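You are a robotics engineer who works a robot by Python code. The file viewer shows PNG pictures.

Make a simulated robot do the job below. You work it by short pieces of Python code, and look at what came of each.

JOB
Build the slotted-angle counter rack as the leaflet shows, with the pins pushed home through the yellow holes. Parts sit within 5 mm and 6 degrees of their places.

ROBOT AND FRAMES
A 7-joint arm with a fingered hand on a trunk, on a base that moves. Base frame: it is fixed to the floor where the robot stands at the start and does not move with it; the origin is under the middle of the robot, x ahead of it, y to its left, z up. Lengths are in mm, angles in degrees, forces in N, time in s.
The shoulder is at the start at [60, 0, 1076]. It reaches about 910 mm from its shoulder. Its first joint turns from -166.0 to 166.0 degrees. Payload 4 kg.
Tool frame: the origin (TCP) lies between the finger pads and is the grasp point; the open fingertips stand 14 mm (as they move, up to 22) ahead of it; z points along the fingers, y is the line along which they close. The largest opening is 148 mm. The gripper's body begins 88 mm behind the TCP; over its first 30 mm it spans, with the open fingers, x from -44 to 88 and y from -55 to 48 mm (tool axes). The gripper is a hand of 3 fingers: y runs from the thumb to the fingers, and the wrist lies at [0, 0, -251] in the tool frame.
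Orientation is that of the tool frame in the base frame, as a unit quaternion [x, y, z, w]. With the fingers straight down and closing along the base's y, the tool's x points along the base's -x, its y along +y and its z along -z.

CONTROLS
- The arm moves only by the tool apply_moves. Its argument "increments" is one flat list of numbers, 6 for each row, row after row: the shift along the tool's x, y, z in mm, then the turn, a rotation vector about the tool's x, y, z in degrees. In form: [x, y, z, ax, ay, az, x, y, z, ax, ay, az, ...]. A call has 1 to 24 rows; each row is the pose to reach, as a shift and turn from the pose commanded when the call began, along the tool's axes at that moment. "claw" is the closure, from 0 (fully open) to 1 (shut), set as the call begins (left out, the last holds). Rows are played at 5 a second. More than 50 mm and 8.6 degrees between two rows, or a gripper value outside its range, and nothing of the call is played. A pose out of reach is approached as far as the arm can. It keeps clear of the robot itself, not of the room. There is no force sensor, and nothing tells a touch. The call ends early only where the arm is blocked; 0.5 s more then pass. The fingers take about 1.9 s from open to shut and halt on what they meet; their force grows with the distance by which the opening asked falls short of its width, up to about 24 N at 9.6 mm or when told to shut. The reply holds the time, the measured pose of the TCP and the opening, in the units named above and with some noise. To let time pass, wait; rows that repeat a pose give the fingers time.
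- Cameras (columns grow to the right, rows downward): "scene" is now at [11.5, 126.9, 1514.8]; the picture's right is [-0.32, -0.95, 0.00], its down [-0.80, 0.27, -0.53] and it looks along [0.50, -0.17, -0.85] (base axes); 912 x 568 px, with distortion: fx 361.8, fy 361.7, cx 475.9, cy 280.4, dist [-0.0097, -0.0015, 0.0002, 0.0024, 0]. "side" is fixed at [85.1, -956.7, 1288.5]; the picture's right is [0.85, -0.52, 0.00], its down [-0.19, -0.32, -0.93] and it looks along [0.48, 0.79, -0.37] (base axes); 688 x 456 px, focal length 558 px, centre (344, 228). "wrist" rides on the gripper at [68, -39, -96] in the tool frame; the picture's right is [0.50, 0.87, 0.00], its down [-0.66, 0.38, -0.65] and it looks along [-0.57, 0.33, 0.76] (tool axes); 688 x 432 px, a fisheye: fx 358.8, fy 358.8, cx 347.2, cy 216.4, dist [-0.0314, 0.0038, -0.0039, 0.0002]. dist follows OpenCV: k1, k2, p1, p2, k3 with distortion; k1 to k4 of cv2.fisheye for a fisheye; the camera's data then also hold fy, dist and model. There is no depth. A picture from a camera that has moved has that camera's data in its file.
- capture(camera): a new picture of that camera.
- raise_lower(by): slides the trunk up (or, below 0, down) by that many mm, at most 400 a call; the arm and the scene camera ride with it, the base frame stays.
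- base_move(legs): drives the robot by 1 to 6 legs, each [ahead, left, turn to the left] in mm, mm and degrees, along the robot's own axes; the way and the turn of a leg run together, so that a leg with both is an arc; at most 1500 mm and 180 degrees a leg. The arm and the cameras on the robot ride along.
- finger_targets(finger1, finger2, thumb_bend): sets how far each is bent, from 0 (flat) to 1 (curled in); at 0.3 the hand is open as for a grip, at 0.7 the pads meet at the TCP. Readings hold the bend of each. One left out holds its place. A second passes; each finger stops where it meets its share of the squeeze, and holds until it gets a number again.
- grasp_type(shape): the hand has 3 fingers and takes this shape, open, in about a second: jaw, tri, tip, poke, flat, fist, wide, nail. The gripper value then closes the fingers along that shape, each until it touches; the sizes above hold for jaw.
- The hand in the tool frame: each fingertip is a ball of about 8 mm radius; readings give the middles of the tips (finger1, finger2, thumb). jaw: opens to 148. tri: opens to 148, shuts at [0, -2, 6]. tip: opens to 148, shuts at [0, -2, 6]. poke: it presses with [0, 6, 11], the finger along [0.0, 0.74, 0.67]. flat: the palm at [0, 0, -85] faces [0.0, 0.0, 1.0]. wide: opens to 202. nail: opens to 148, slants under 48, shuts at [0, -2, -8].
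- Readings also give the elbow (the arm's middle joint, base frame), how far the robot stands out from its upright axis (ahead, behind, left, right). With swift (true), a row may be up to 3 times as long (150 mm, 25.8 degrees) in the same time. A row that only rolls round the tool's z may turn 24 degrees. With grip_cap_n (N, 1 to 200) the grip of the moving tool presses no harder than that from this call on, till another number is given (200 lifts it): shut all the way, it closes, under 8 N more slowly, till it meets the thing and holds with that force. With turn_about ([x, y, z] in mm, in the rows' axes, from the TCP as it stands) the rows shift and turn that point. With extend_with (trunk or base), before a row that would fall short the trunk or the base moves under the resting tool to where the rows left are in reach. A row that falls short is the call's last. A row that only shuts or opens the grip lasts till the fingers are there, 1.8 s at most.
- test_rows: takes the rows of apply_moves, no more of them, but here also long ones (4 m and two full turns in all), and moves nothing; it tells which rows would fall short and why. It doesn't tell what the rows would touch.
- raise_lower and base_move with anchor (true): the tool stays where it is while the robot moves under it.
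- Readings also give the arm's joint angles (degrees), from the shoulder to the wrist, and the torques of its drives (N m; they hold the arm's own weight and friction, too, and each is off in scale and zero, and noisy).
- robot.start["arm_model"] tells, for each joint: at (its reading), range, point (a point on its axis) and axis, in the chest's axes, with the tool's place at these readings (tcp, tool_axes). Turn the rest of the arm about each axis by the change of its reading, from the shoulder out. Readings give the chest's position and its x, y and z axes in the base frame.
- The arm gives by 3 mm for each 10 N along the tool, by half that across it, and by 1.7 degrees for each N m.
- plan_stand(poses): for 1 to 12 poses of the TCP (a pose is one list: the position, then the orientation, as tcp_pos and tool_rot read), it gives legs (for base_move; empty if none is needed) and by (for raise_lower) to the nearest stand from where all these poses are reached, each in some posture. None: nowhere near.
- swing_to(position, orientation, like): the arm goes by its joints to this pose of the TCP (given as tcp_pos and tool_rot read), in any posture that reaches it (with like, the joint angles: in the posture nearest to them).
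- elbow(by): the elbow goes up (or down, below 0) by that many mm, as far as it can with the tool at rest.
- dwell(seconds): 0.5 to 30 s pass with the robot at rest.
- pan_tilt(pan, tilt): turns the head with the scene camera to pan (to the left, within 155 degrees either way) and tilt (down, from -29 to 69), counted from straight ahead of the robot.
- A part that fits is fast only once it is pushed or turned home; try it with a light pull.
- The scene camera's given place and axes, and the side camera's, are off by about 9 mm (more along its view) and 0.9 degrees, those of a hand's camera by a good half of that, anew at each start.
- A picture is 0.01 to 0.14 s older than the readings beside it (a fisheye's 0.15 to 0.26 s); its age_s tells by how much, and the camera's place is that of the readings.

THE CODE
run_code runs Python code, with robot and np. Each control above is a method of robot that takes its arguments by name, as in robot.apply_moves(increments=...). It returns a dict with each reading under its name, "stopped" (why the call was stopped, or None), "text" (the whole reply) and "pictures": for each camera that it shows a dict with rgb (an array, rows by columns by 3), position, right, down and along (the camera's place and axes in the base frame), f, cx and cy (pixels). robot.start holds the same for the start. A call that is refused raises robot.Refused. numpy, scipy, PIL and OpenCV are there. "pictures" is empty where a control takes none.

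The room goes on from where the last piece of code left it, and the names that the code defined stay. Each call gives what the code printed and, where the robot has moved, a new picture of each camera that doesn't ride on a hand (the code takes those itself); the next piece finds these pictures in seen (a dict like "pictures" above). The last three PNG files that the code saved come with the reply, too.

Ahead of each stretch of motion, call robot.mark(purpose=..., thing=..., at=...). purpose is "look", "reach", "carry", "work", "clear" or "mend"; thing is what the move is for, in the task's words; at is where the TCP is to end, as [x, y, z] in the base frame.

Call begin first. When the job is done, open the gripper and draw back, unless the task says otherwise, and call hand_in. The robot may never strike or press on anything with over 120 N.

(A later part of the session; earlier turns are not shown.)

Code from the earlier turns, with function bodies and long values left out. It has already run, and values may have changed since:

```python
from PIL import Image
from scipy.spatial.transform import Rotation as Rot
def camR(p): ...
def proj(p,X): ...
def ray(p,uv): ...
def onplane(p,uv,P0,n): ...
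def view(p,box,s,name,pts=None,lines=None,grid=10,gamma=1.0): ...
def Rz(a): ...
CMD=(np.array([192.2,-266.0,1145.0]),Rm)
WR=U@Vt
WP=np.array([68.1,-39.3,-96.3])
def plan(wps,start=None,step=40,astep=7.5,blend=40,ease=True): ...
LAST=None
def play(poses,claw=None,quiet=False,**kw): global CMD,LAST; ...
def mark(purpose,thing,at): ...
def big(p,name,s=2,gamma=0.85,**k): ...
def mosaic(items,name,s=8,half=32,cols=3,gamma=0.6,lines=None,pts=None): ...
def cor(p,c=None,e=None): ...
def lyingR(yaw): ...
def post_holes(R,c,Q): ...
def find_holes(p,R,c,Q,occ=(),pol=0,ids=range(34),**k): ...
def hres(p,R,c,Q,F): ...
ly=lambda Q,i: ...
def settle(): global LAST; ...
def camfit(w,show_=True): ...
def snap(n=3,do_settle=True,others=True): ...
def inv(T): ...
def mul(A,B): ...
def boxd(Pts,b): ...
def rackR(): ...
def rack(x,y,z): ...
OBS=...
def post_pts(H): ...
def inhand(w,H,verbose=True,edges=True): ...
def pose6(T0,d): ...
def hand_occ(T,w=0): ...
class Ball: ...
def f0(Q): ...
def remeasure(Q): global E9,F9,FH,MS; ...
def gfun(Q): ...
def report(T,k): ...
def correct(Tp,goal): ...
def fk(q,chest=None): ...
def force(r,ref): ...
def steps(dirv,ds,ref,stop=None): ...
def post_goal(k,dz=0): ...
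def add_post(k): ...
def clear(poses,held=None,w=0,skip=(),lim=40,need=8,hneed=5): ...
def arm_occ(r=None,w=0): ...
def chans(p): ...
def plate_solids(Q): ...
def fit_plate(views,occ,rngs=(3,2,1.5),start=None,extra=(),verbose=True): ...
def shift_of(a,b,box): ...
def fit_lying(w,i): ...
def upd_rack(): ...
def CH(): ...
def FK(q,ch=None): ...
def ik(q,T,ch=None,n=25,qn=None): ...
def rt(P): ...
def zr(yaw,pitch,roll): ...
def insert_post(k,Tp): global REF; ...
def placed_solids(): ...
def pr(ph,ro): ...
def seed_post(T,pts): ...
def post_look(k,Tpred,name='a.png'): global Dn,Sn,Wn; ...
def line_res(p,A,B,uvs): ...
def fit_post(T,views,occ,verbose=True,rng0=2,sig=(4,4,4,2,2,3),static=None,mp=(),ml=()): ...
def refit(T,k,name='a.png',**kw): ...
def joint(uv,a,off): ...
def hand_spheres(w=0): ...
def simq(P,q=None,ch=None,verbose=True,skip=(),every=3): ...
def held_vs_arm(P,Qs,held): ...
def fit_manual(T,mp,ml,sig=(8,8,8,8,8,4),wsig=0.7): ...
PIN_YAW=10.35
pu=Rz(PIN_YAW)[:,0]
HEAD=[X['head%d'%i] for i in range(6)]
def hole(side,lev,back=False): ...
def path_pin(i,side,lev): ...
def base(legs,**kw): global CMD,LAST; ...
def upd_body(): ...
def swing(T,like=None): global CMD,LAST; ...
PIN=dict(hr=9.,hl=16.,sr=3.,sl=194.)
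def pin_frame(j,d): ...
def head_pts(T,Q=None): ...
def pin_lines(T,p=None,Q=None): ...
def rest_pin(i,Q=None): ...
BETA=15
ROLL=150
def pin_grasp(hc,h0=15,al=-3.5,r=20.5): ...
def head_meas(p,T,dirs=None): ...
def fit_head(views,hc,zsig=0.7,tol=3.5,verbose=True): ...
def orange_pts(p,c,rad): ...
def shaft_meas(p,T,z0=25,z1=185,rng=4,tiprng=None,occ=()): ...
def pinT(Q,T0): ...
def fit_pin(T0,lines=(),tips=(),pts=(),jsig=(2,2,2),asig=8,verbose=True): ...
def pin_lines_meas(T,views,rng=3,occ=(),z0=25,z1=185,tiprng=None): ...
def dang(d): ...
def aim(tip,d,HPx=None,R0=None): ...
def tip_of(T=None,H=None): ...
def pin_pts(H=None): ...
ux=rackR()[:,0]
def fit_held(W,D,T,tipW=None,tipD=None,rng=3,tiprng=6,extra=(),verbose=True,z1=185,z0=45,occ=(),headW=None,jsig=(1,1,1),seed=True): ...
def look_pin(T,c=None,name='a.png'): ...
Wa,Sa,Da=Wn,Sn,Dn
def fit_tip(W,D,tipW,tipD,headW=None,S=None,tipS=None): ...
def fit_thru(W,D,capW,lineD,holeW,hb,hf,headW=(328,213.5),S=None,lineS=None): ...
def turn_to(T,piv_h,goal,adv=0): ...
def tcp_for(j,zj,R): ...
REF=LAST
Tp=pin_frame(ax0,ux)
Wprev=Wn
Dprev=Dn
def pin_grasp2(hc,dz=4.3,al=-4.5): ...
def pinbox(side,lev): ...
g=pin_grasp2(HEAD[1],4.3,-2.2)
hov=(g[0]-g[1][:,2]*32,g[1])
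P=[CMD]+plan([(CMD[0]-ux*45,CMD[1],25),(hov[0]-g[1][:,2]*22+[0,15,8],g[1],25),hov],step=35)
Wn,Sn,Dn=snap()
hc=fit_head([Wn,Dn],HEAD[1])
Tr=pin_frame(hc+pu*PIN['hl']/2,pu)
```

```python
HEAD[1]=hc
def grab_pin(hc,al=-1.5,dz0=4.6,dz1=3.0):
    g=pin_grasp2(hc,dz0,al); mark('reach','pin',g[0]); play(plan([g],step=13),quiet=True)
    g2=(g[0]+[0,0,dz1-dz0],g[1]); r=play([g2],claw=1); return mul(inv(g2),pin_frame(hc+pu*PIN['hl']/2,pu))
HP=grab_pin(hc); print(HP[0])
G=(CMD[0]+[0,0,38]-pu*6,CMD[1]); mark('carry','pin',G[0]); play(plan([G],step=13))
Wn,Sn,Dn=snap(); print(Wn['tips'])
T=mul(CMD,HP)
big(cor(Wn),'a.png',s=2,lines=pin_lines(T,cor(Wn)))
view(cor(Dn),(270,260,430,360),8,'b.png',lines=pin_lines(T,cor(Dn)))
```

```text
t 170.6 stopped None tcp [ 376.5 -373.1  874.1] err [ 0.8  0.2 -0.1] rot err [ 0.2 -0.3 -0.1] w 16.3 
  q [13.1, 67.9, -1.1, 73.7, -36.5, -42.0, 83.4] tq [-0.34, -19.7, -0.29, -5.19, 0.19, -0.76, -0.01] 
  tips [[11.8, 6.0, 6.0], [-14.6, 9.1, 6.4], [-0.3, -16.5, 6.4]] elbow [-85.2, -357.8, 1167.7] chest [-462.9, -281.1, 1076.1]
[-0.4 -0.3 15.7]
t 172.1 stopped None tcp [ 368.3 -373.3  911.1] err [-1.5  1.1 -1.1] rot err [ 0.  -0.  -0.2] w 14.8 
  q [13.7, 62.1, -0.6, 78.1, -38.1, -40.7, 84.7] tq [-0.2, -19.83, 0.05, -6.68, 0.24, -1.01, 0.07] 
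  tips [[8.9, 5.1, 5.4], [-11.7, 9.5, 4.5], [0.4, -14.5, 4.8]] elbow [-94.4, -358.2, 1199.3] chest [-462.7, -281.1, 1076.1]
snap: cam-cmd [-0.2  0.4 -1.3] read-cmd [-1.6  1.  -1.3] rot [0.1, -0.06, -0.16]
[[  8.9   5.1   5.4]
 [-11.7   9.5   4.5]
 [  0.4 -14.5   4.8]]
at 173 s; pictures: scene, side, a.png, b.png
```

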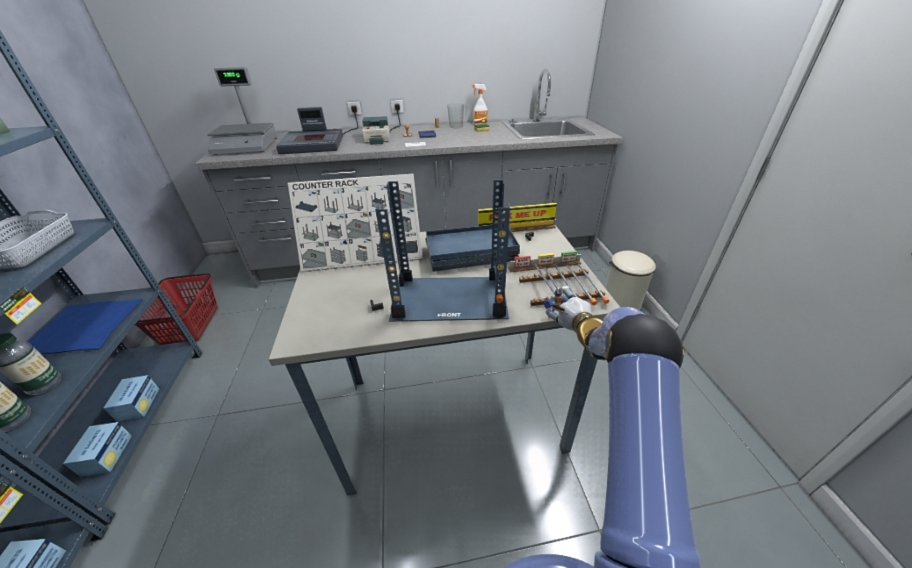

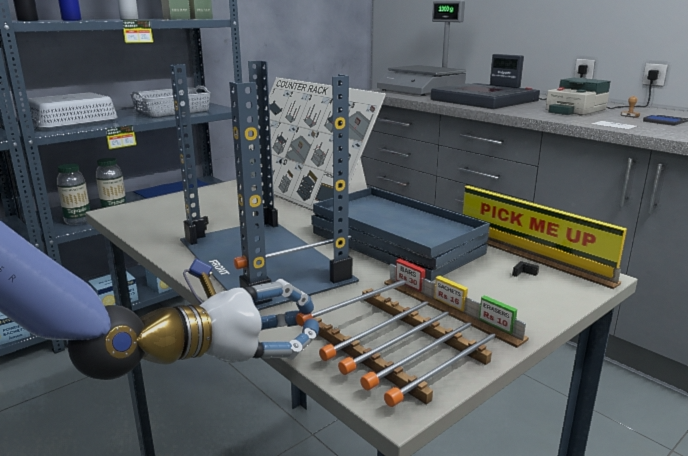

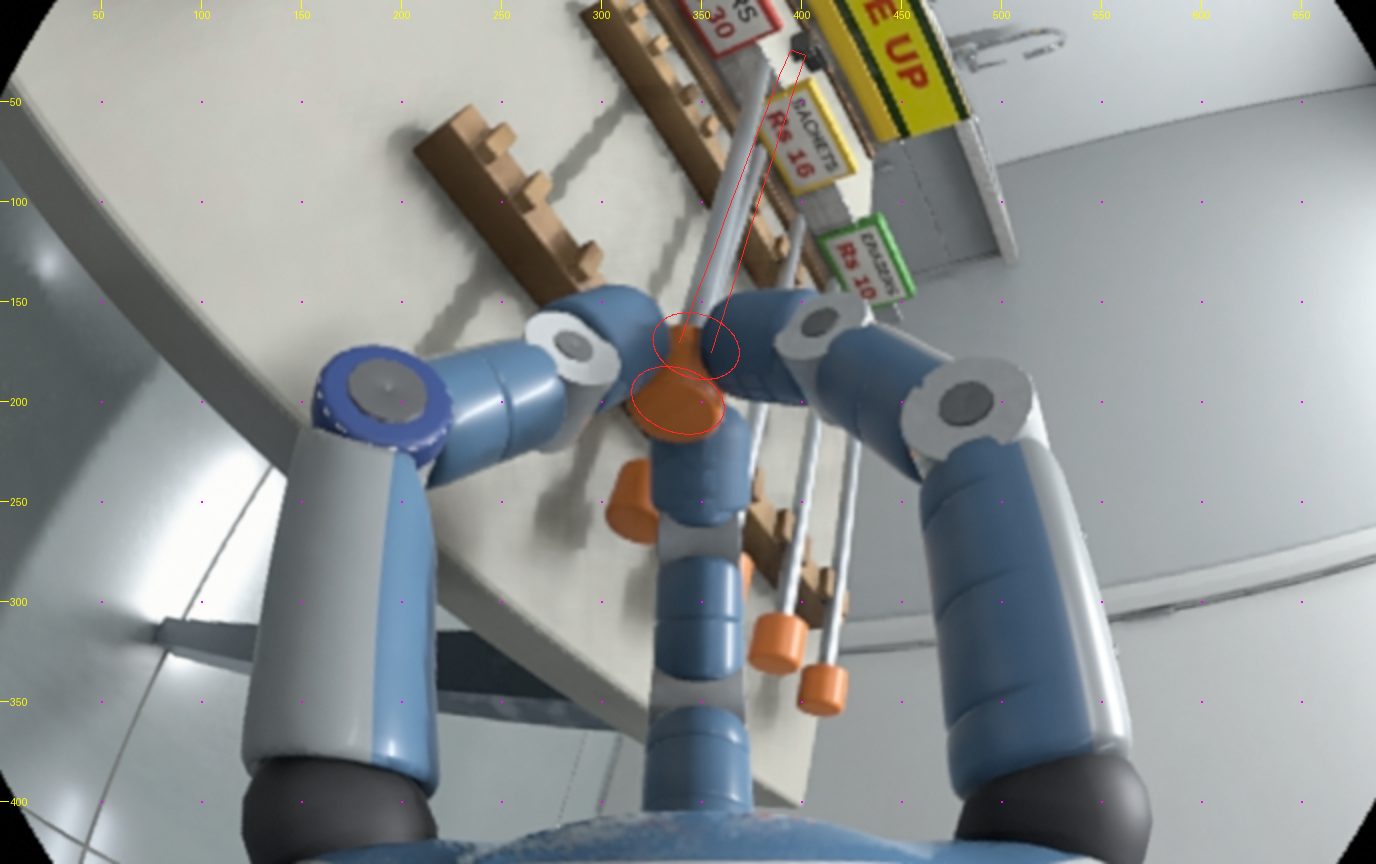

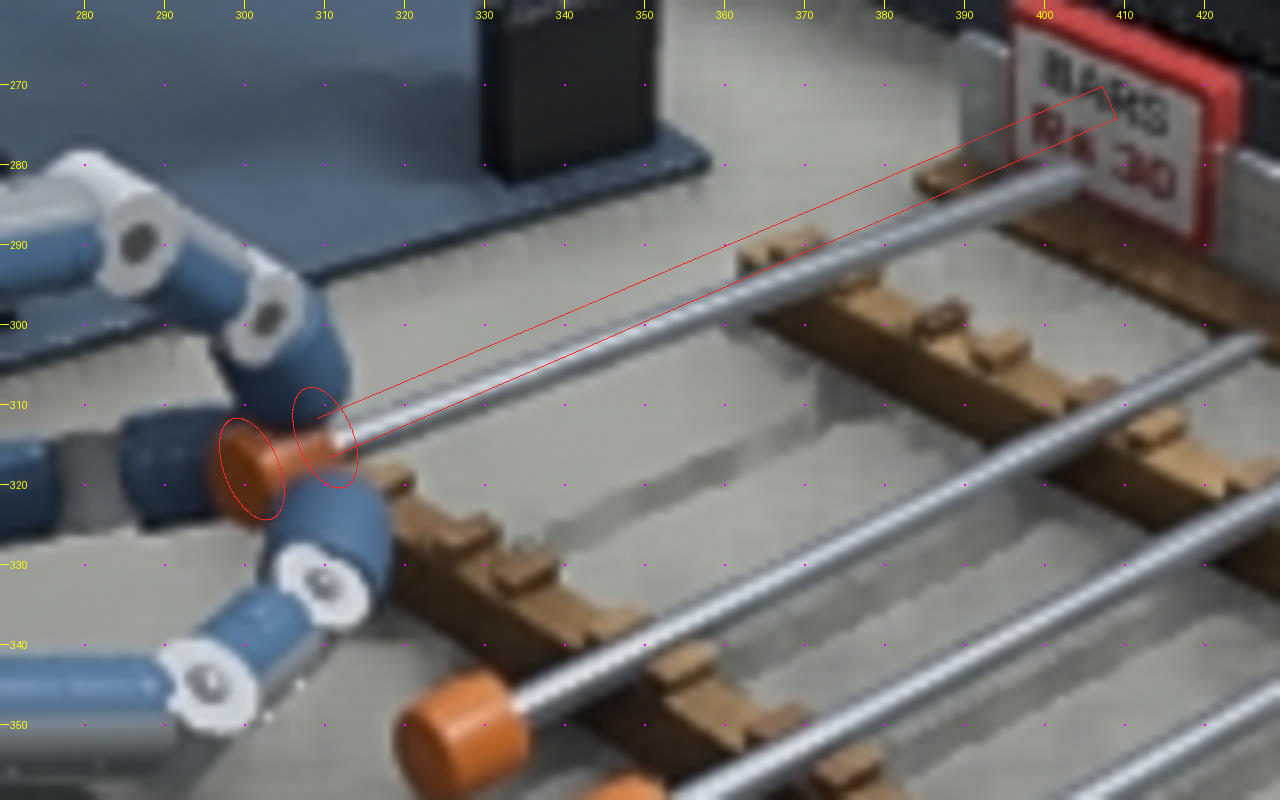

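```python
def fit_tip(W,D,tipW,tipD,headW=None,S=None,tipS=None,lineD=None,js=1.5):
    hc=mul(W['cmd'],HP)
    pts=[(W,PIN['sl']-5,tipW,0.8)] if tipW else []
    if tipD: pts+=[(D,PIN['sl'],tipD,0.5)]
    if headW: pts+=[(W,-15.5,headW,1.0)]
    T=fit_pin(hc,pts=pts,lines=([(S,tipS,0.3)] if tipS else [])+([(D,lineD,0.5)] if lineD else []),jsig=(js,js,js),verbose=True)
    print('pin junction',T[0],'dir',dang(T[1][:,2]),'tip',T[0]+T[1][:,2]*PIN['sl'],'in hand',mul(inv(W['cmd']),T)[0]); return T
T=fit_tip(Wn,Dn,(381.3,35.5),(405.7,281.3),headW=(335,203),lineD=[(314,314)])
HP=mul(inv(CMD),T)
def sag(H,deg):
    "the in-hand pose after the pin has sagged by deg about the head's middle"
    Tt=mul(CMD,H); d=Tt[1][:,2]; ax=np.cross([0,0,1.],d); ax/=np.linalg.norm(ax); d2=Rot.from_rotvec(ax*np.radians(deg)).apply(d); c=Tt[0]-d*8
    return mul(inv(CMD),pin_frame(c+d2*8,d2))
def carry_path(side,lev,H,gap=6,step=32):
    hf=rack(-90,144.1*side,76+100*lev); t0=tip_of(); z=hf[2]
    G=aim(hf-ux*gap,ux,H)
    W1=aim([400,min(-285,t0[1]+25),min(z,t0[2]+0.6*(z-t0[2])+10)],Rz(7)@[1,0,0],H)
    W2=aim([322,-262,z],Rz(3)@[1,0,0],H); W3=aim(hf-ux*36,ux,H)
    return plan([(*W1,60),(*W2,35),(*W3,22),G],step=step),hf
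H2=sag(HP,4)
P,hf=carry_path(1,0,H2); hb=rack(88,144.1,76)
print(np.array([tip_of(T_,H2) for T_ in P]))
clear(P,held=pin_pts(H2),w=15,skip=('pins',),hneed=4); Qs=simq(P); rt(P)
```

```text
n 12 rms 0.78
   j [-1.59, -0.56, -1.89] +- [0.49, 0.51, 0.66]
   a [-4.11, 0.06] +- [0.2, 0.26]
  res [0.5, -0.0, -1.2, 1.8, 0.5, 0.2, 0.2]
pin junction [ 382.7 -371.5  906. ] dir [10.29, -4.11] tip [ 573.5 -336.8  892.1] in hand [-1.9 -1.7 14.3]
[[ 557.7 -334.9  881.8]
 [ 528.9 -330.6  889.3]
 [ 500.  -326.3  896.8]
 [ 471.  -322.   904.3]
 [ 441.9 -317.4  911.6]
 [ 413.5 -310.5  917.7]
 [ 386.5 -300.5  922. ]
 [ 361.8 -287.3  924.3]
 [ 339.1 -271.5  925.4]
 [ 324.6 -247.9  926. ]
 [ 321.4 -218.7  926.1]
 [ 321.  -188.7  926.1]
 [ 320.6 -158.7  926.1]
 [ 320.2 -128.7  926.1]
 [ 319.8  -98.8  926.1]
 [ 319.4  -68.8  926.1]
 [ 319.   -38.8  926.1]
 [ 318.6   -8.8  926.1]
 [ 318.1   21.2  926.1]
 [ 317.7   51.2  926.1]
 [ 321.4   80.5  926.1]
 [ 338.1   85.7  926.1]
 [ 347.2   85.9  926.1]]
23 rows; clearances {('table', 'hand'): (40, 0.0, 11), ('table', 'held'): (32, 0.0), ('tags', 'held'): (33, 0.0), ('postFR', 'held'): (39, 11.0), ('postFL', 'held'): (7, 22.0), ('sFL', 'held'): (32, 21.5)}
0 [ 13  60  -1  83 -36 -43  82] err 0.0 elbow [-101. -356. 1211.]
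3 [ 13  52  -2 107 -25 -61  70] err 0.0 elbow [-122. -347. 1255.]
6 [ 11  47   0 127 -18 -77  62] err 0.0 elbow [-135. -335. 1277.]
9 [  5  46   7 140  -3 -88  55] err 0.0 elbow [-137. -301. 1285.]
12 [ -5  47  17 137  15 -89  49] err 0.0 elbow [-133. -249. 1279.]
15 [-14  50  24 129  28 -89  42] err 0.0 elbow [-134. -200. 1266.]
18 [-22  55  30 117  38 -89  34] err 0.0 elbow [-137. -154. 1243.]
21 [-26  61  34 103  40 -87  25] err 0.0 elbow [-132. -130. 1213.]
22 [-25  62  34 101  39 -86  24] err 0.0 elbow [-129. -134. 1210.]
forearm clearance {} max q4 140
every row is in reach
at 173 s; pictures: scene, side
```

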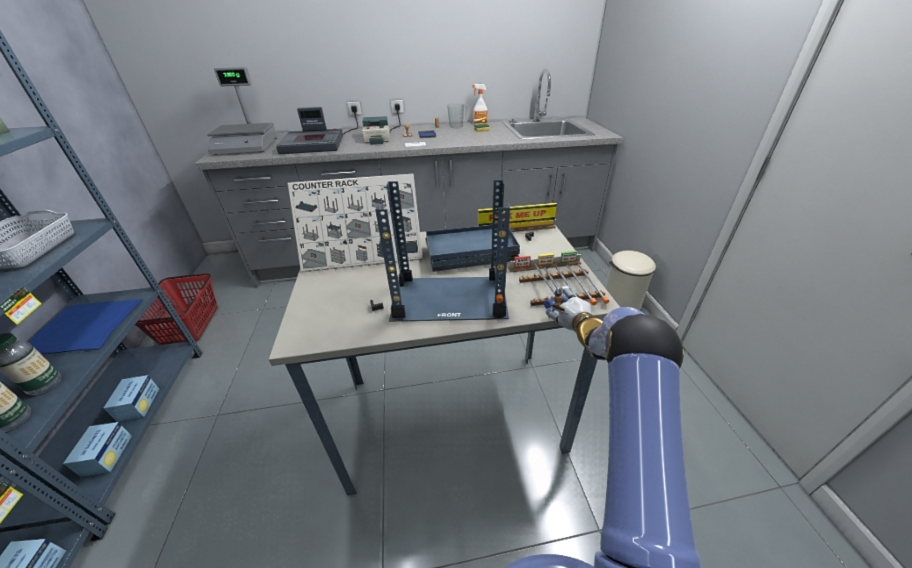

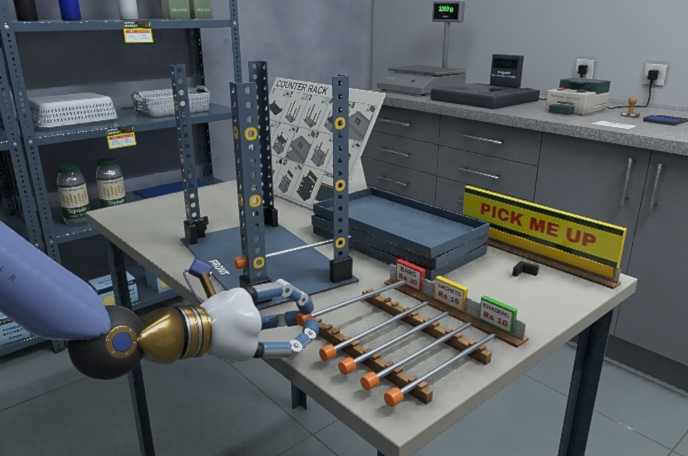

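```python
mark('carry','pin',P[-1][0]); play(P); HP=H2
Wn,Sn,Dn=snap(); print(Wn['tips'])
T=mul(CMD,HP)
def look_pin(T,c=None,name='a.png',half=20,lines=True):
    c=T[0]+T[1][:,2]*PIN['sl'] if c is None else c
    ims=[]
    for p,cc,hh in ((Wn,c,half),(Dn,c,half),(Sn,c,half),(Wn,T[0]-T[1][:,2]*10,40)):
        p=cor(p); u,v=proj(p,cc)[0].astype(int); view(p,(u-hh,v-hh,u+hh,v+hh),560/(2*hh),'_t.bmp',gamma=.7,lines=pin_lines(T,p) if lines else None,pts=[c]); ims.append(Image.open('_t.bmp').copy())
    M=Image.new('RGB',(1120,1120))
    for i,I in enumerate(ims): M.paste(I,(i%2*560,i//2*560))
    M.save(name)
look_pin(T,hf,half=28)
```

```text
t 177.6 stopped None tcp [137.5  80.4 928.9] err [-1.4 -0.6 -2. ] rot err [-0.1  0.3  0.1] w 15.4 
  q [-29.3, 58.8, 28.0, 101.6, 42.5, -82.1, 27.2] tq [0.1, -17.6, 2.73, -4.18, -0.73, -0.93, 0.02] 
  tips [[8.9, 5.1, 5.4], [-13.3, 8.8, 5.3], [0.4, -14.5, 4.8]] elbow [-143.0, -116.4, 1220.0] chest [-462.3, -280.9, 1075.0]
snap: cam-cmd [-1.3 -0.8 -2. ] read-cmd [-1.5 -0.7 -1.9] rot [-0.09, 0.31, 0.16]
[[  8.9   5.1   5.4]
 [-13.3   8.8   5.3]
 [  0.1 -14.9   5.3]]
at 178 s; pictures: scene, side, a.png
```

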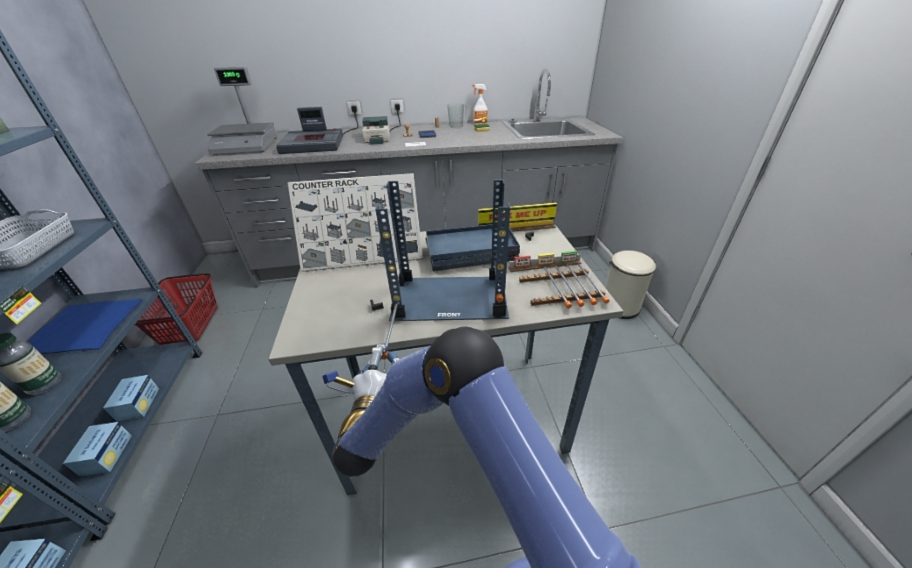

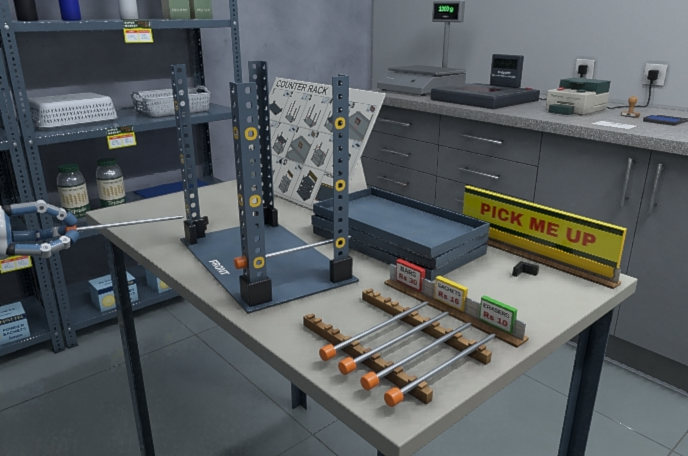

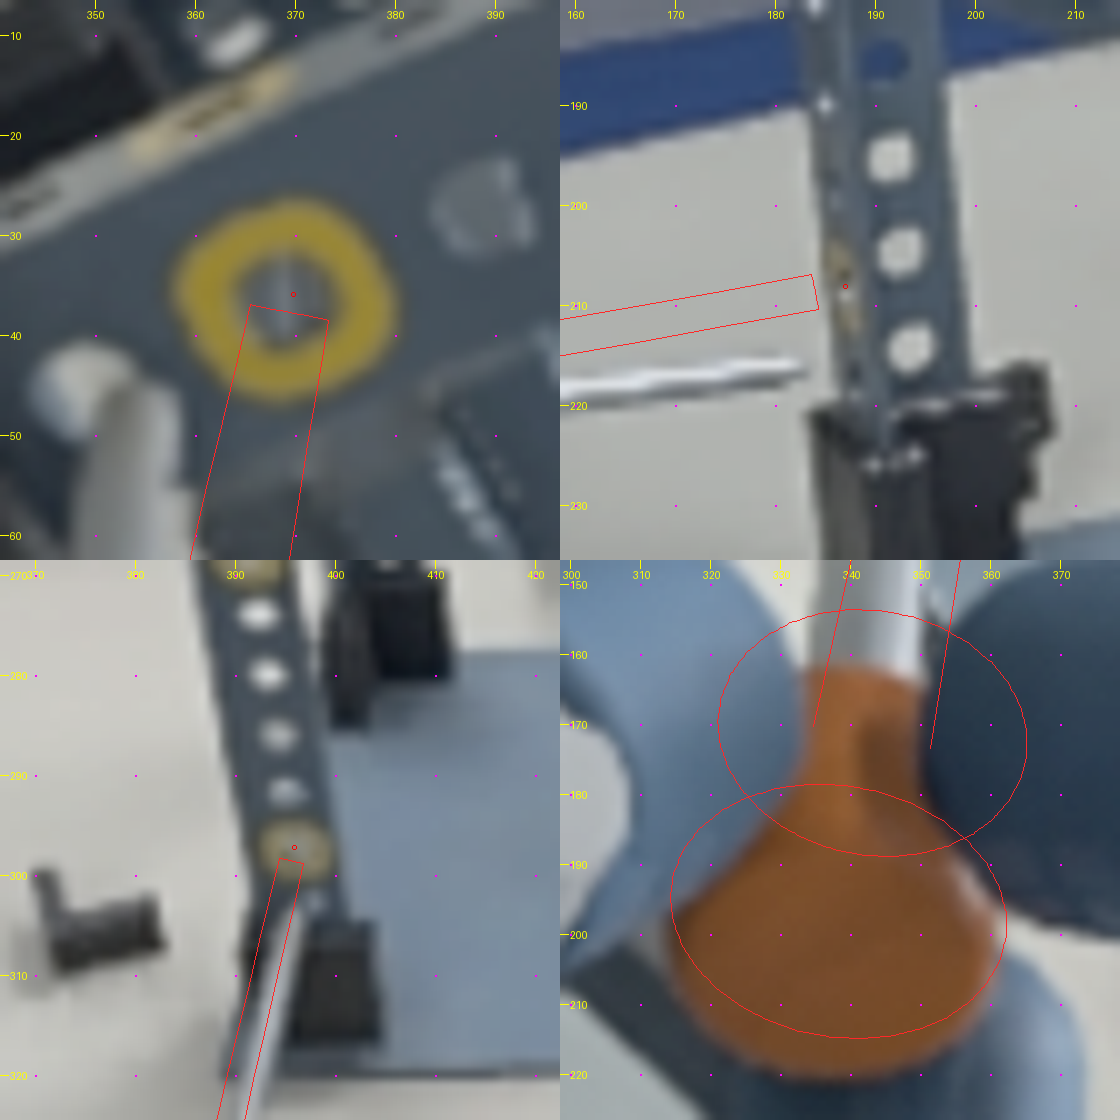

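```python
T=fit_tip(Wn,Dn,(353.6,49.0),(183.2,216.6),headW=(337.3,203.3),S=Sn,tipS=[(395.0,304)],lineD=[(160,219.0)])
HP=mul(inv(CMD),T); print('pin above the tool axis',np.degrees(np.arcsin(T[1][2,2]))-np.degrees(np.arcsin(CMD[1][2,2])))
hfm=onplane(cor(Wn),(368.9,36.5),hf,ux)[0]; print(hfm-hf)
G=aim(hfm-ux*3,ux,sag(HP,1.2)); print(G[0]-CMD[0],dang(G[1][:,2]))
mark('carry','pin',G[0]); play(plan([G],step=6,astep=1.5)); HP=sag(HP,1.2)
Wn,Sn,Dn=snap(); REF=LAST; print(Wn['tips'])
T=mul(CMD,HP); look_pin(T,hfm)
```

```text
n 13 rms 0.95
   j [-1.29, 0.41, -2.6] +- [0.52, 0.6, 0.72]
   a [-4.2, -0.01] +- [0.21, 0.28]
  res [-3.8, -0.4, -0.1, -1.2, 0.3, -0.2, 0.2, -0.2]
pin junction [150.2  81.4 924.9] dir [1.21, -4.2] tip [344.1  85.5 910.6] in hand [-4.  -2.5 12. ]
pin above the tool axis 2.6888094114079726
[ 0.  -0.1 -1. ]
[ 5.1  0.4 -0.6] [1.25, -1.49]
t 179.7 stopped None tcp [145.8  80.1 929.1] err [ 1.8 -1.3 -1.2] rot err [0.1 0.  0.1] w 15.0 
  q [-31.0, 61.9, 25.4, 99.3, 39.0, -86.7, 29.6] tq [-0.38, -17.41, 2.2, -4.6, -0.66, -0.99, 0.01] 
  tips [[8.9, 5.1, 5.4], [-13.3, 8.8, 5.3], [0.1, -14.9, 5.3]] elbow [-143.2, -107.1, 1201.8] chest [-462.3, -280.9, 1075.0]
snap: cam-cmd [-0.5 -0.3  0.6] read-cmd [ 2.  -1.4 -1.5] rot [-0.01, 0.03, 0.04]
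[[  8.9   5.1   5.4]
 [-13.3   8.8   5.3]
 [  0.1 -14.9   5.3]]
at 180 s; pictures: scene, side, a.png
```

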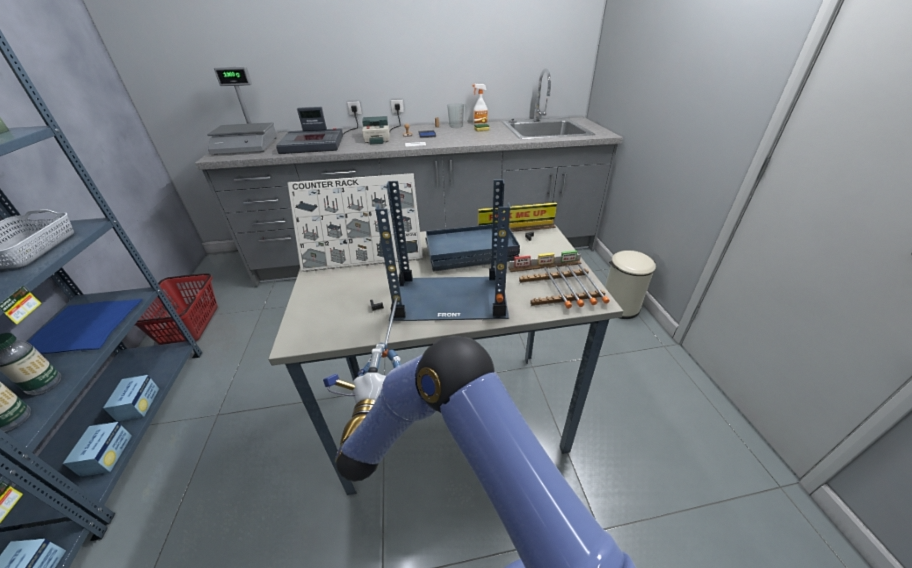

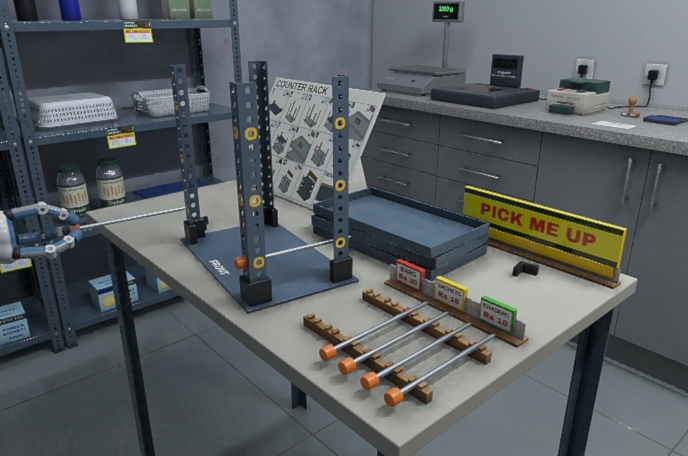

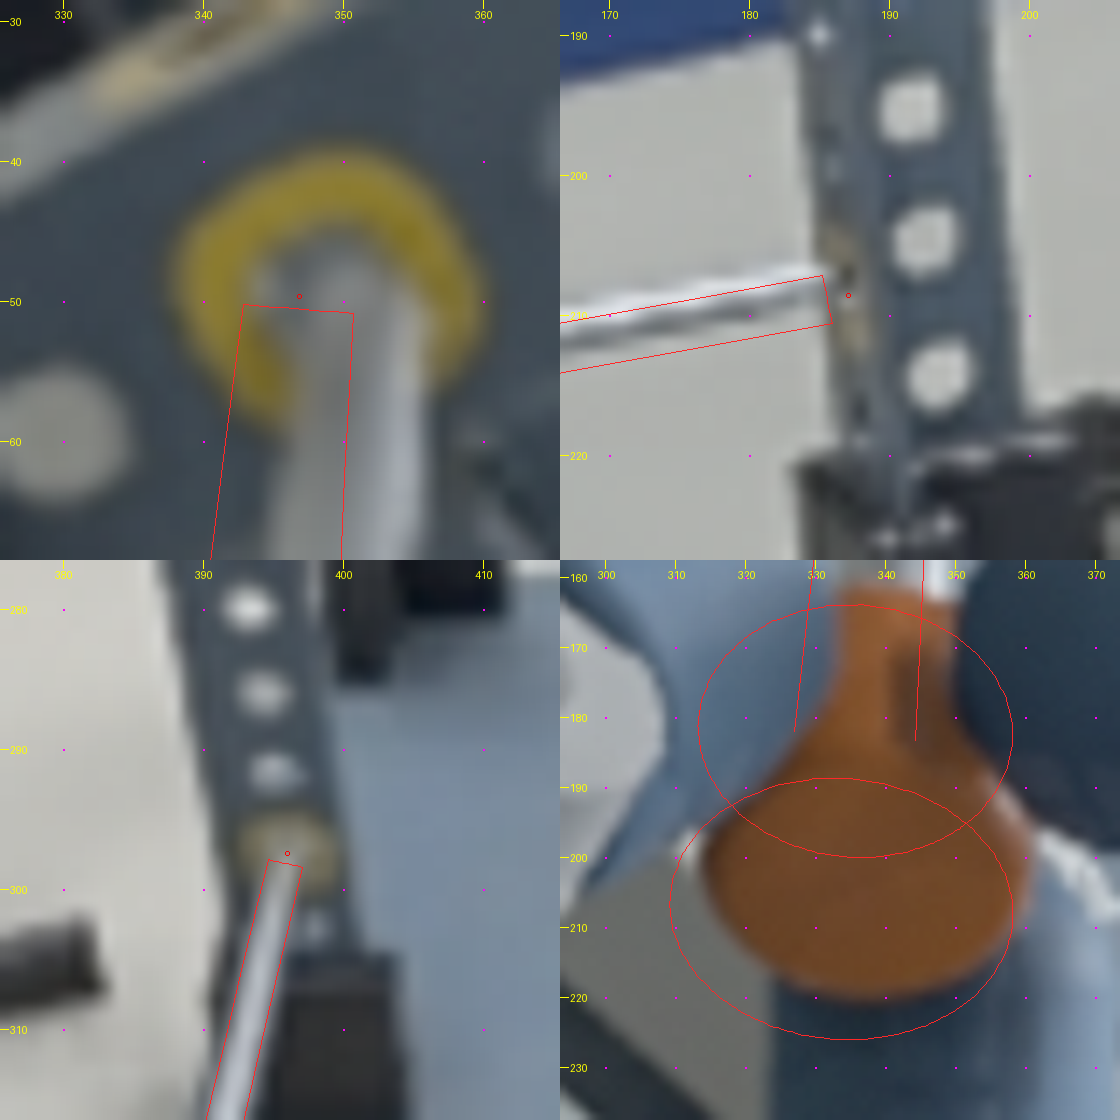

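```python
def img_off(W,cap_uv,hole_uv,h,gap):
    a=onplane(cor(W),cap_uv,h-ux*(gap+5),ux)[0]+ux*(gap+5); b=onplane(cor(W),hole_uv,h,ux)[0]; return a-b
o=img_off(Wn,(351.3,52),(349,47.9),hf,3); print(o)
mark('work','pin',CMD[0]+ux*197)
r=play([(CMD[0]-o*[0,.75,1]+ux*1,CMD[1])],quiet=True); print(force(r,REF))
F=steps(ux,[5,10,18],REF,stop=3)
Wn,Sn,Dn=snap(); T=mul(CMD,HP); look_pin(T,hfm,lines=False)
```

```text
[ 0.1 -2.5  1. ]
[ 0.5  0.2 -0.3]
cmd 5.0 moved 5.1 F [-0.9 -0.2 -0. ] t 181.5
cmd 10.0 moved 8.1 F [-0.2 -0.3 -0.1] t 182.2
cmd 18.0 moved 18.1 F [-1.2 -0.5 -0.1] t 182.8
snap: cam-cmd [-0.   0.3 -1. ] read-cmd [ 0.  -0.6 -0.4] rot [0.01, 0.14, 0.04]
at 183 s; pictures: scene, side, a.png
```

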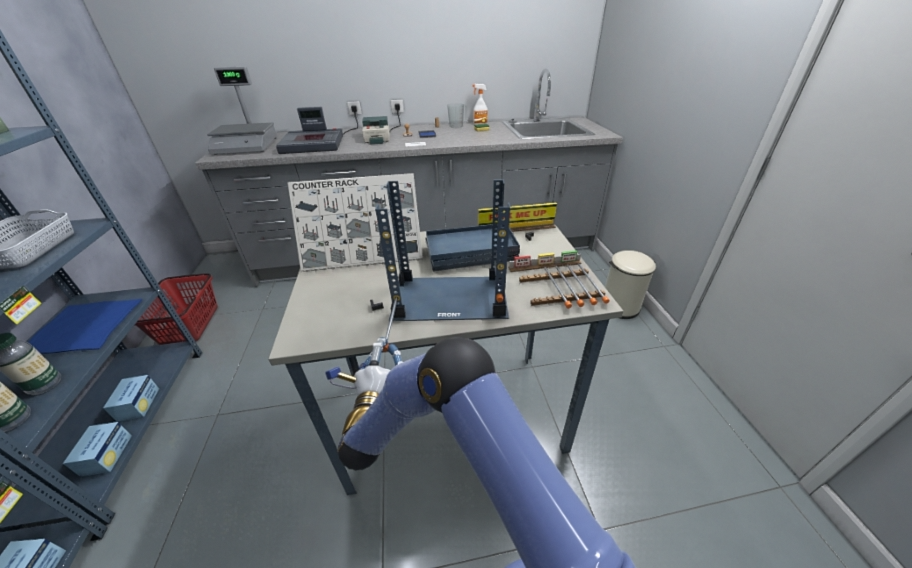

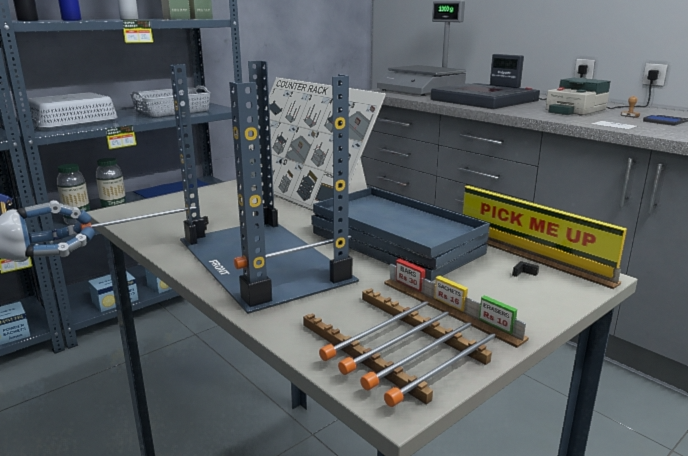

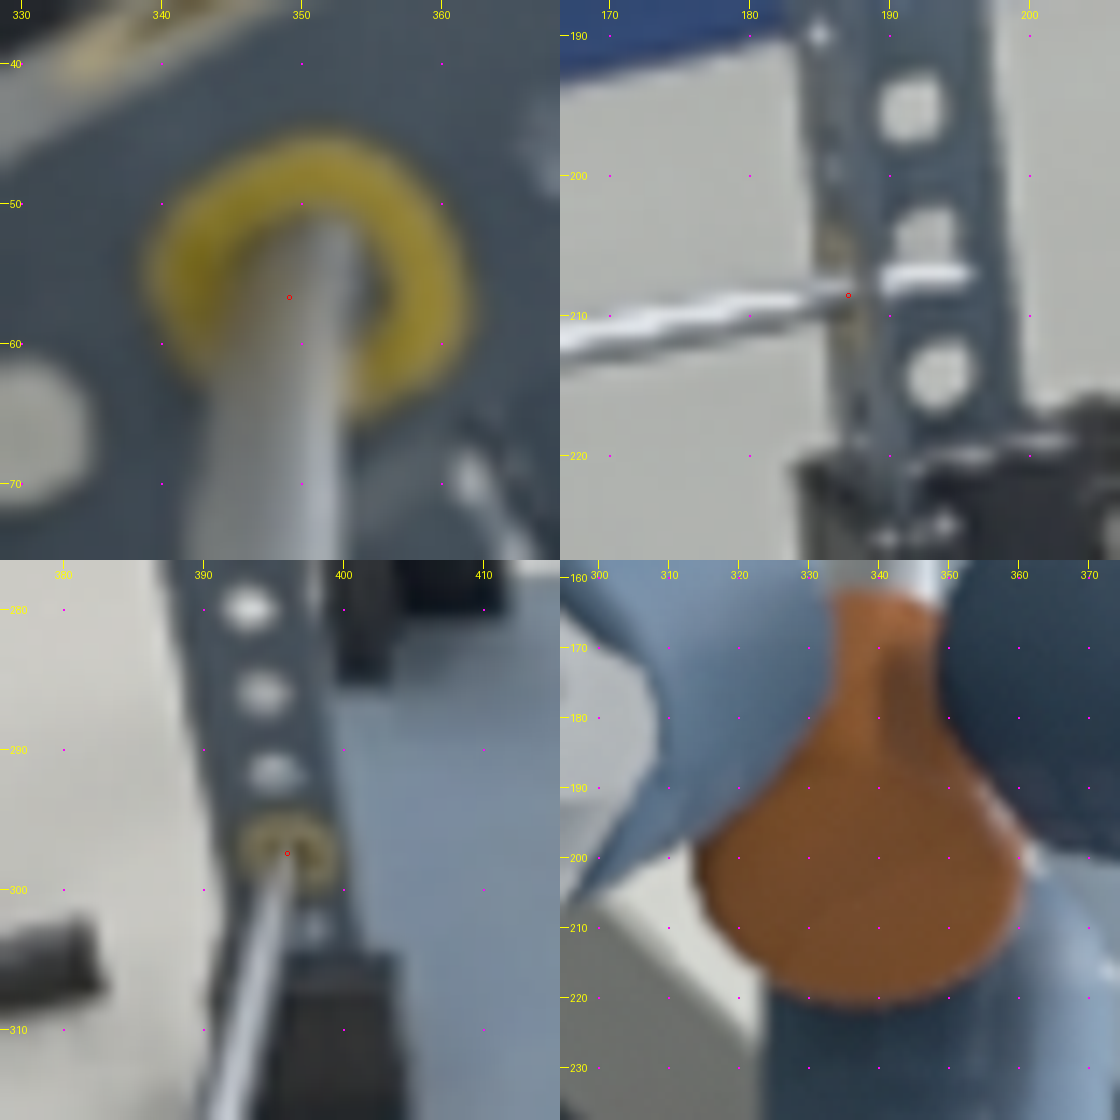

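```python
def circum(tips):
    t=np.array(tips)[:,:2]; A=2*(t[1:]-t[0]); b=(t[1:]**2).sum(1)-(t[0]**2).sum(); c=np.linalg.solve(A,b); return c,np.linalg.norm(t[0]-c)
print(circum([[4.4,3.2,0],[-15,9.5,0],[.1,-13.5,0]]),circum(Wn['tips']),circum([[8.9,5.1,0],[-13.3,8.8,0],[.1,-14.9,0]]))
def hand_pin(W,cap_uv,head_uv,cxy=None):
    "in-hand pin from the wrist picture alone (tool frame), with the fingers' centre as a prior"
    w=cor(W); Rt=camR(W)@WR.T; pt=W['position']-Rt@WP; c=circum(W['tips'])[0] if cxy is None else cxy
    o=(w['position']-pt)@Rt; rh=ray(w,head_uv)[0]@Rt; rt_=ray(w,cap_uv)[0]@Rt
    s=((c-o[:2])@rh[:2])/(rh[:2]@rh[:2]); hr=o+rh*s; L=PIN['sl']-5+15.5
    b=(o-hr)@rt_; s2=-b+np.sqrt(b*b-((o-hr)@(o-hr)-L*L)); d=(o+rt_*s2-hr)/L
    return pin_frame(hr+d*15.5,d)
Hx=hand_pin(Wn,(351.3,52),(337.3,203.3),np.array([-3.3,-1.6])); print(Hx[0],np.degrees(Hx[1][:2,2]))
Hx1=hand_pin(Wa,(339.3,59),(328,213.5),circum([[4.4,3.2,0],[-15,9.5,0],[.1,-13.5,0]])[0]); print(Hx1[0],np.degrees(Hx1[1][:2,2]))
```

```text
(array([-8.2, -2.5]), np.float64(13.783380174133297)) (array([-4.1, -1.6]), np.float64(13.915326435166842)) (array([-3.6, -1.3]), np.float64(14.04742613887937))
[-3.1 -1.5 14.4] [1.5 1.6]
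[-8.5 -3.  13.1] [-0.1  0.3]
at 183 s; pictures: none, as the robot has not moved
```

```python
HP=hand_pin(Wn,(349.3,52.5),(337.3,203.3),np.array([-3.8,-1.4]))
hfm=hf+[0,0,-0.5]
def slide_pose(hfm,hb,gap,H=None):
    d=(hb+[0,0,-0.3])-(hfm+[0,0,-1]); d/=np.linalg.norm(d); return aim(hb+[0,0,-0.3]-d*gap,d,H)
G=slide_pose(hfm,hb+[0,0,-.5],6); print(G[0]-CMD[0]-ux*((G[0]-CMD[0])@ux),(G[0]-CMD[0])@ux,dang(G[1][:,2]),dang(CMD[1][:,2]))
P=plan([G],step=16); clear(P,w=15,need=8); play(P)
Wn,Sn,Dn=snap(); REF=LAST; print(Wn['tips'])
T=mul(CMD,HP); look_pin(T,hb); view(cor(Dn),(150,170,300,230),9,'b.png',gamma=.7,lines=[(hf,hb)])
```

```text
[ 0.  -1.1 -0.6] 152.7878330294565 [1.6, -1.42] [1.25, -1.49]
12 rows; clearances {('sFL', 'hand'): (27, 11.0, 10), ('postFL', 'hand'): (22, 11.0, 5)}
t 186.2 stopped None tcp [315.9  86.8 929.9] err [0.2 1.  1.2] rot err [-0.   0.2 -0.1] w 15.2 
  q [-27.7, 75.5, 20.7, 60.2, 35.1, -60.2, 18.4] tq [-0.42, -20.78, 1.67, -5.66, -0.69, -0.58, 0.05] 
  tips [[9.4, 3.8, 4.5], [-13.3, 8.8, 5.3], [0.1, -14.9, 5.3]] elbow [-111.8, -114.8, 1126.2] chest [-462.4, -281.0, 1075.0]
snap: cam-cmd [-0.4  0.6  0.1] read-cmd [0.1 1.1 1.2] rot [0.06, 0.15, -0.26]
[[  9.4   3.8   4.5]
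 [-13.3   8.8   5.3]
 [  0.1 -14.9   5.3]]
at 187 s; pictures: scene, side, a.png, b.png
```

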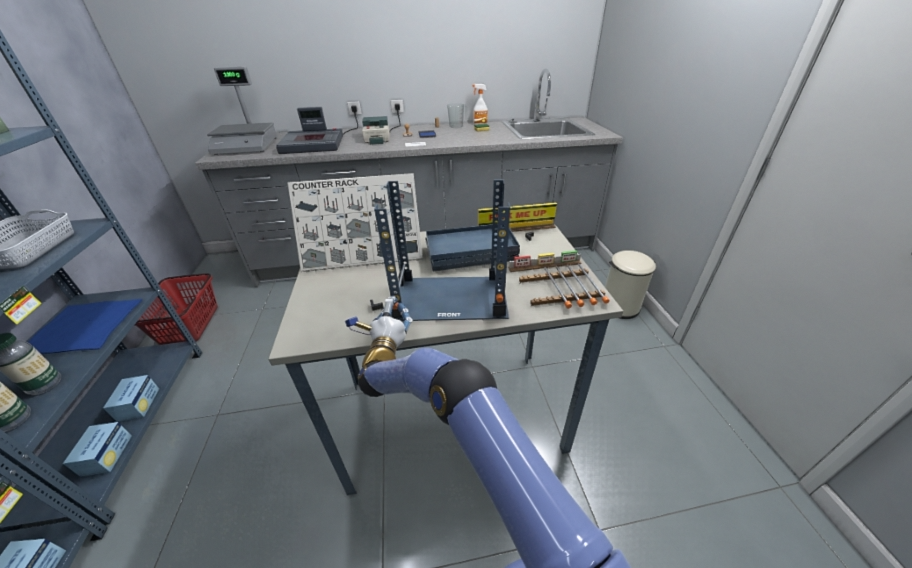

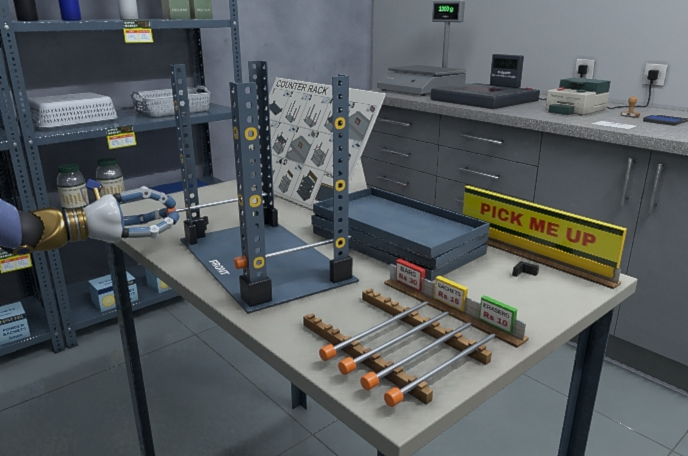

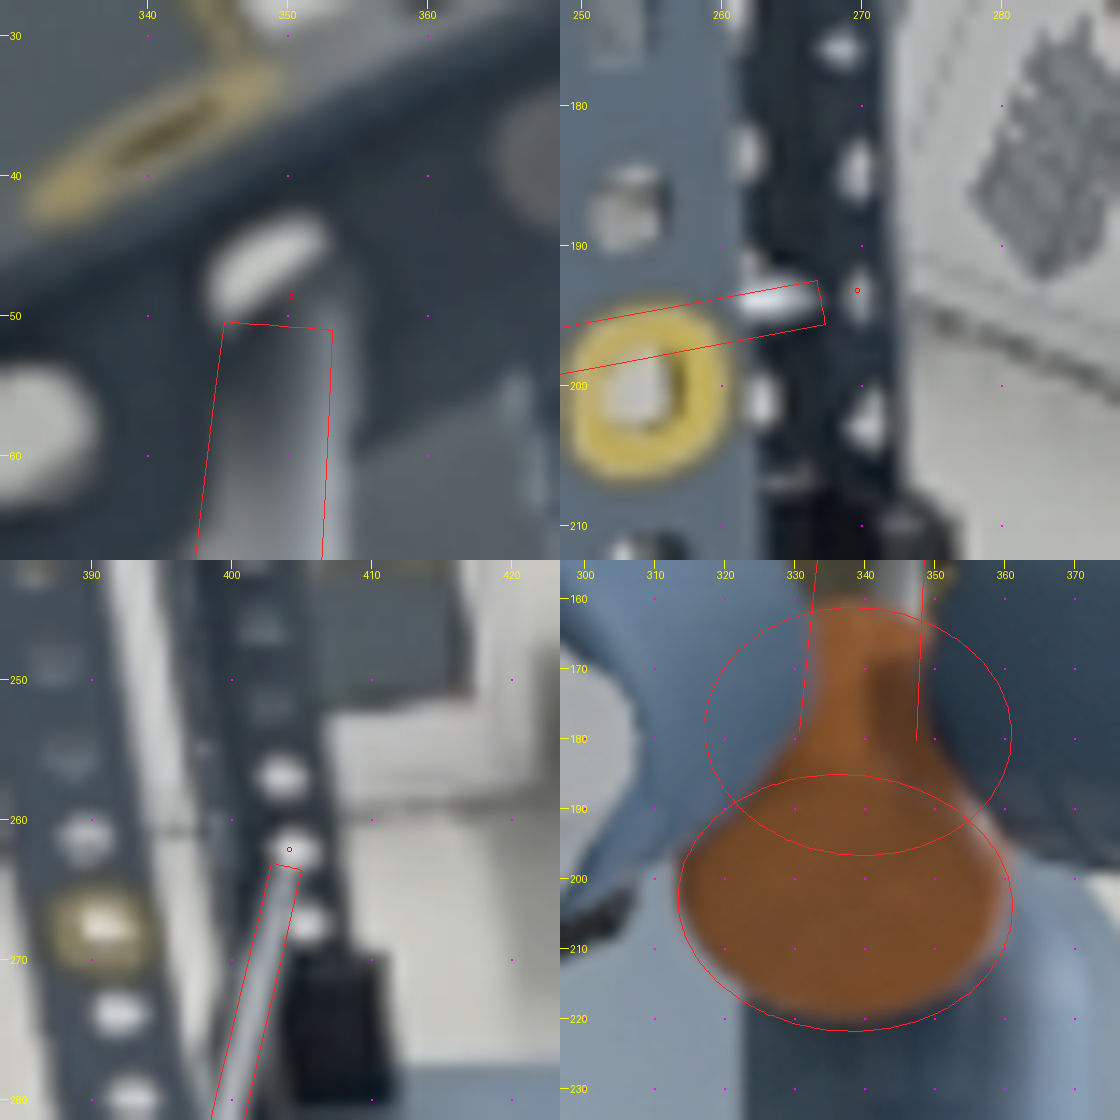

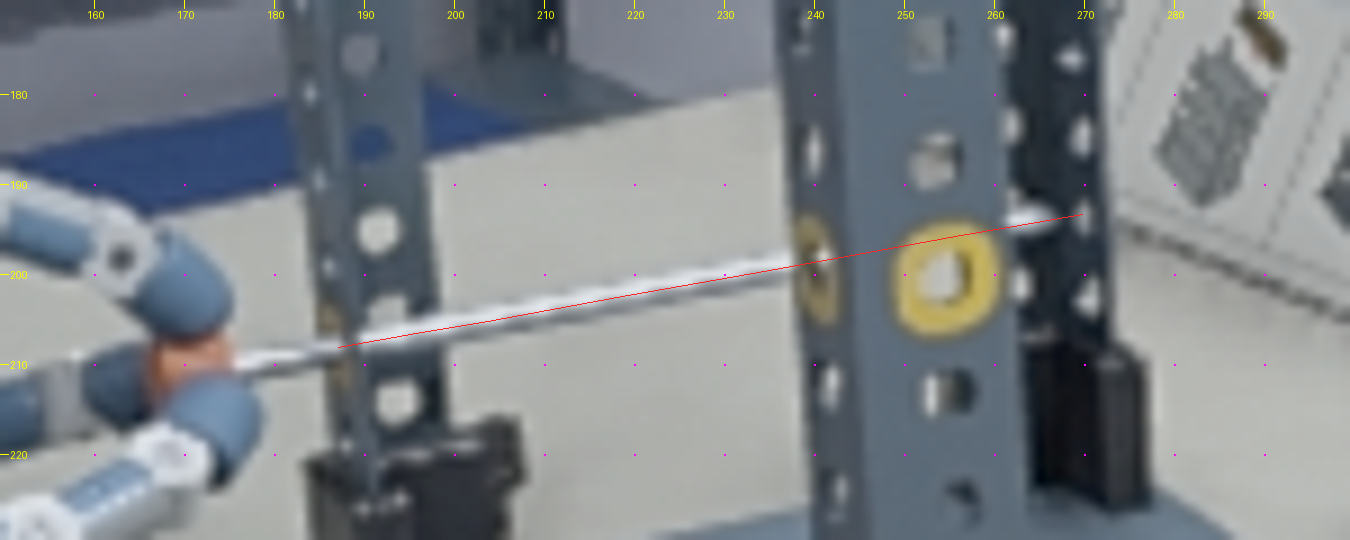

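```python
o=img_off(Wn,(350,54.5),(349.7,47.8),hb,6); print(o)
T=mul(CMD,HP); d=T[1][:,2]; at=T[0]+d*((hb-T[0])@ux)/(d@ux)
G=turn_to(T,hf,at-o*0.6,adv=4); r=play([G],quiet=True); print(force(r,REF))
F=steps(ux,[5,10,15,18,20],REF,stop=4)
Wn,Sn,Dn=snap(); print(Wn['tips'],force(LAST,REF))
def look_home(side,lev):
    hf=rack(-90,144.1*side,76+100*lev); Tp=pin_frame(hf+[0,0,-1],ux); ims=[]
    for p,cc,hh in ((Wn,hf-ux*6,36),(Dn,hf-ux*6,18),(Dn,hf+ux*188,18),(Sn,hf+ux*188,18)):
        p=cor(p); u,v=proj(p,cc)[0].astype(int); view(p,(u-hh,v-hh,u+hh,v+hh),560/(2*hh),'_t.bmp',gamma=.7,lines=pin_lines(Tp,p)); ims.append(Image.open('_t.bmp').copy())
    M=Image.new('RGB',(1120,1120))
    for i,I in enumerate(ims): M.paste(I,(i%2*560,i//2*560))
    M.save('a.png')
look_home(1,0)
```

```text
[ 0.1 -3.2 -1.3]
[-0.5  0.1  0.1]
cmd 5.0 moved 5.8 F [-0.4  0.   1.3] t 188.1
cmd 10.0 moved 10.0 F [-1.3 -0.   1.6] t 188.8
cmd 15.0 moved 13.3 F [-1.6  0.1  1.6] t 189.5
cmd 18.0 moved 16.7 F [-1.5  0.3  2.7] t 190.2
cmd 20.0 moved 19.5 F [-3.3 -0.3  3.3] t 190.9
snap: cam-cmd [-1.1 -0.7 -0.1] read-cmd [-0.4 -0.4 -0.7] rot [-0.09, -0.06, -0.1]
[[  9.6   6.    5. ]
 [-11.8   8.    6.1]
 [ -0.7 -14.4   3.4]] [-3.1 -0.2  3.1]
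at 191 s; pictures: scene, side, a.png
```

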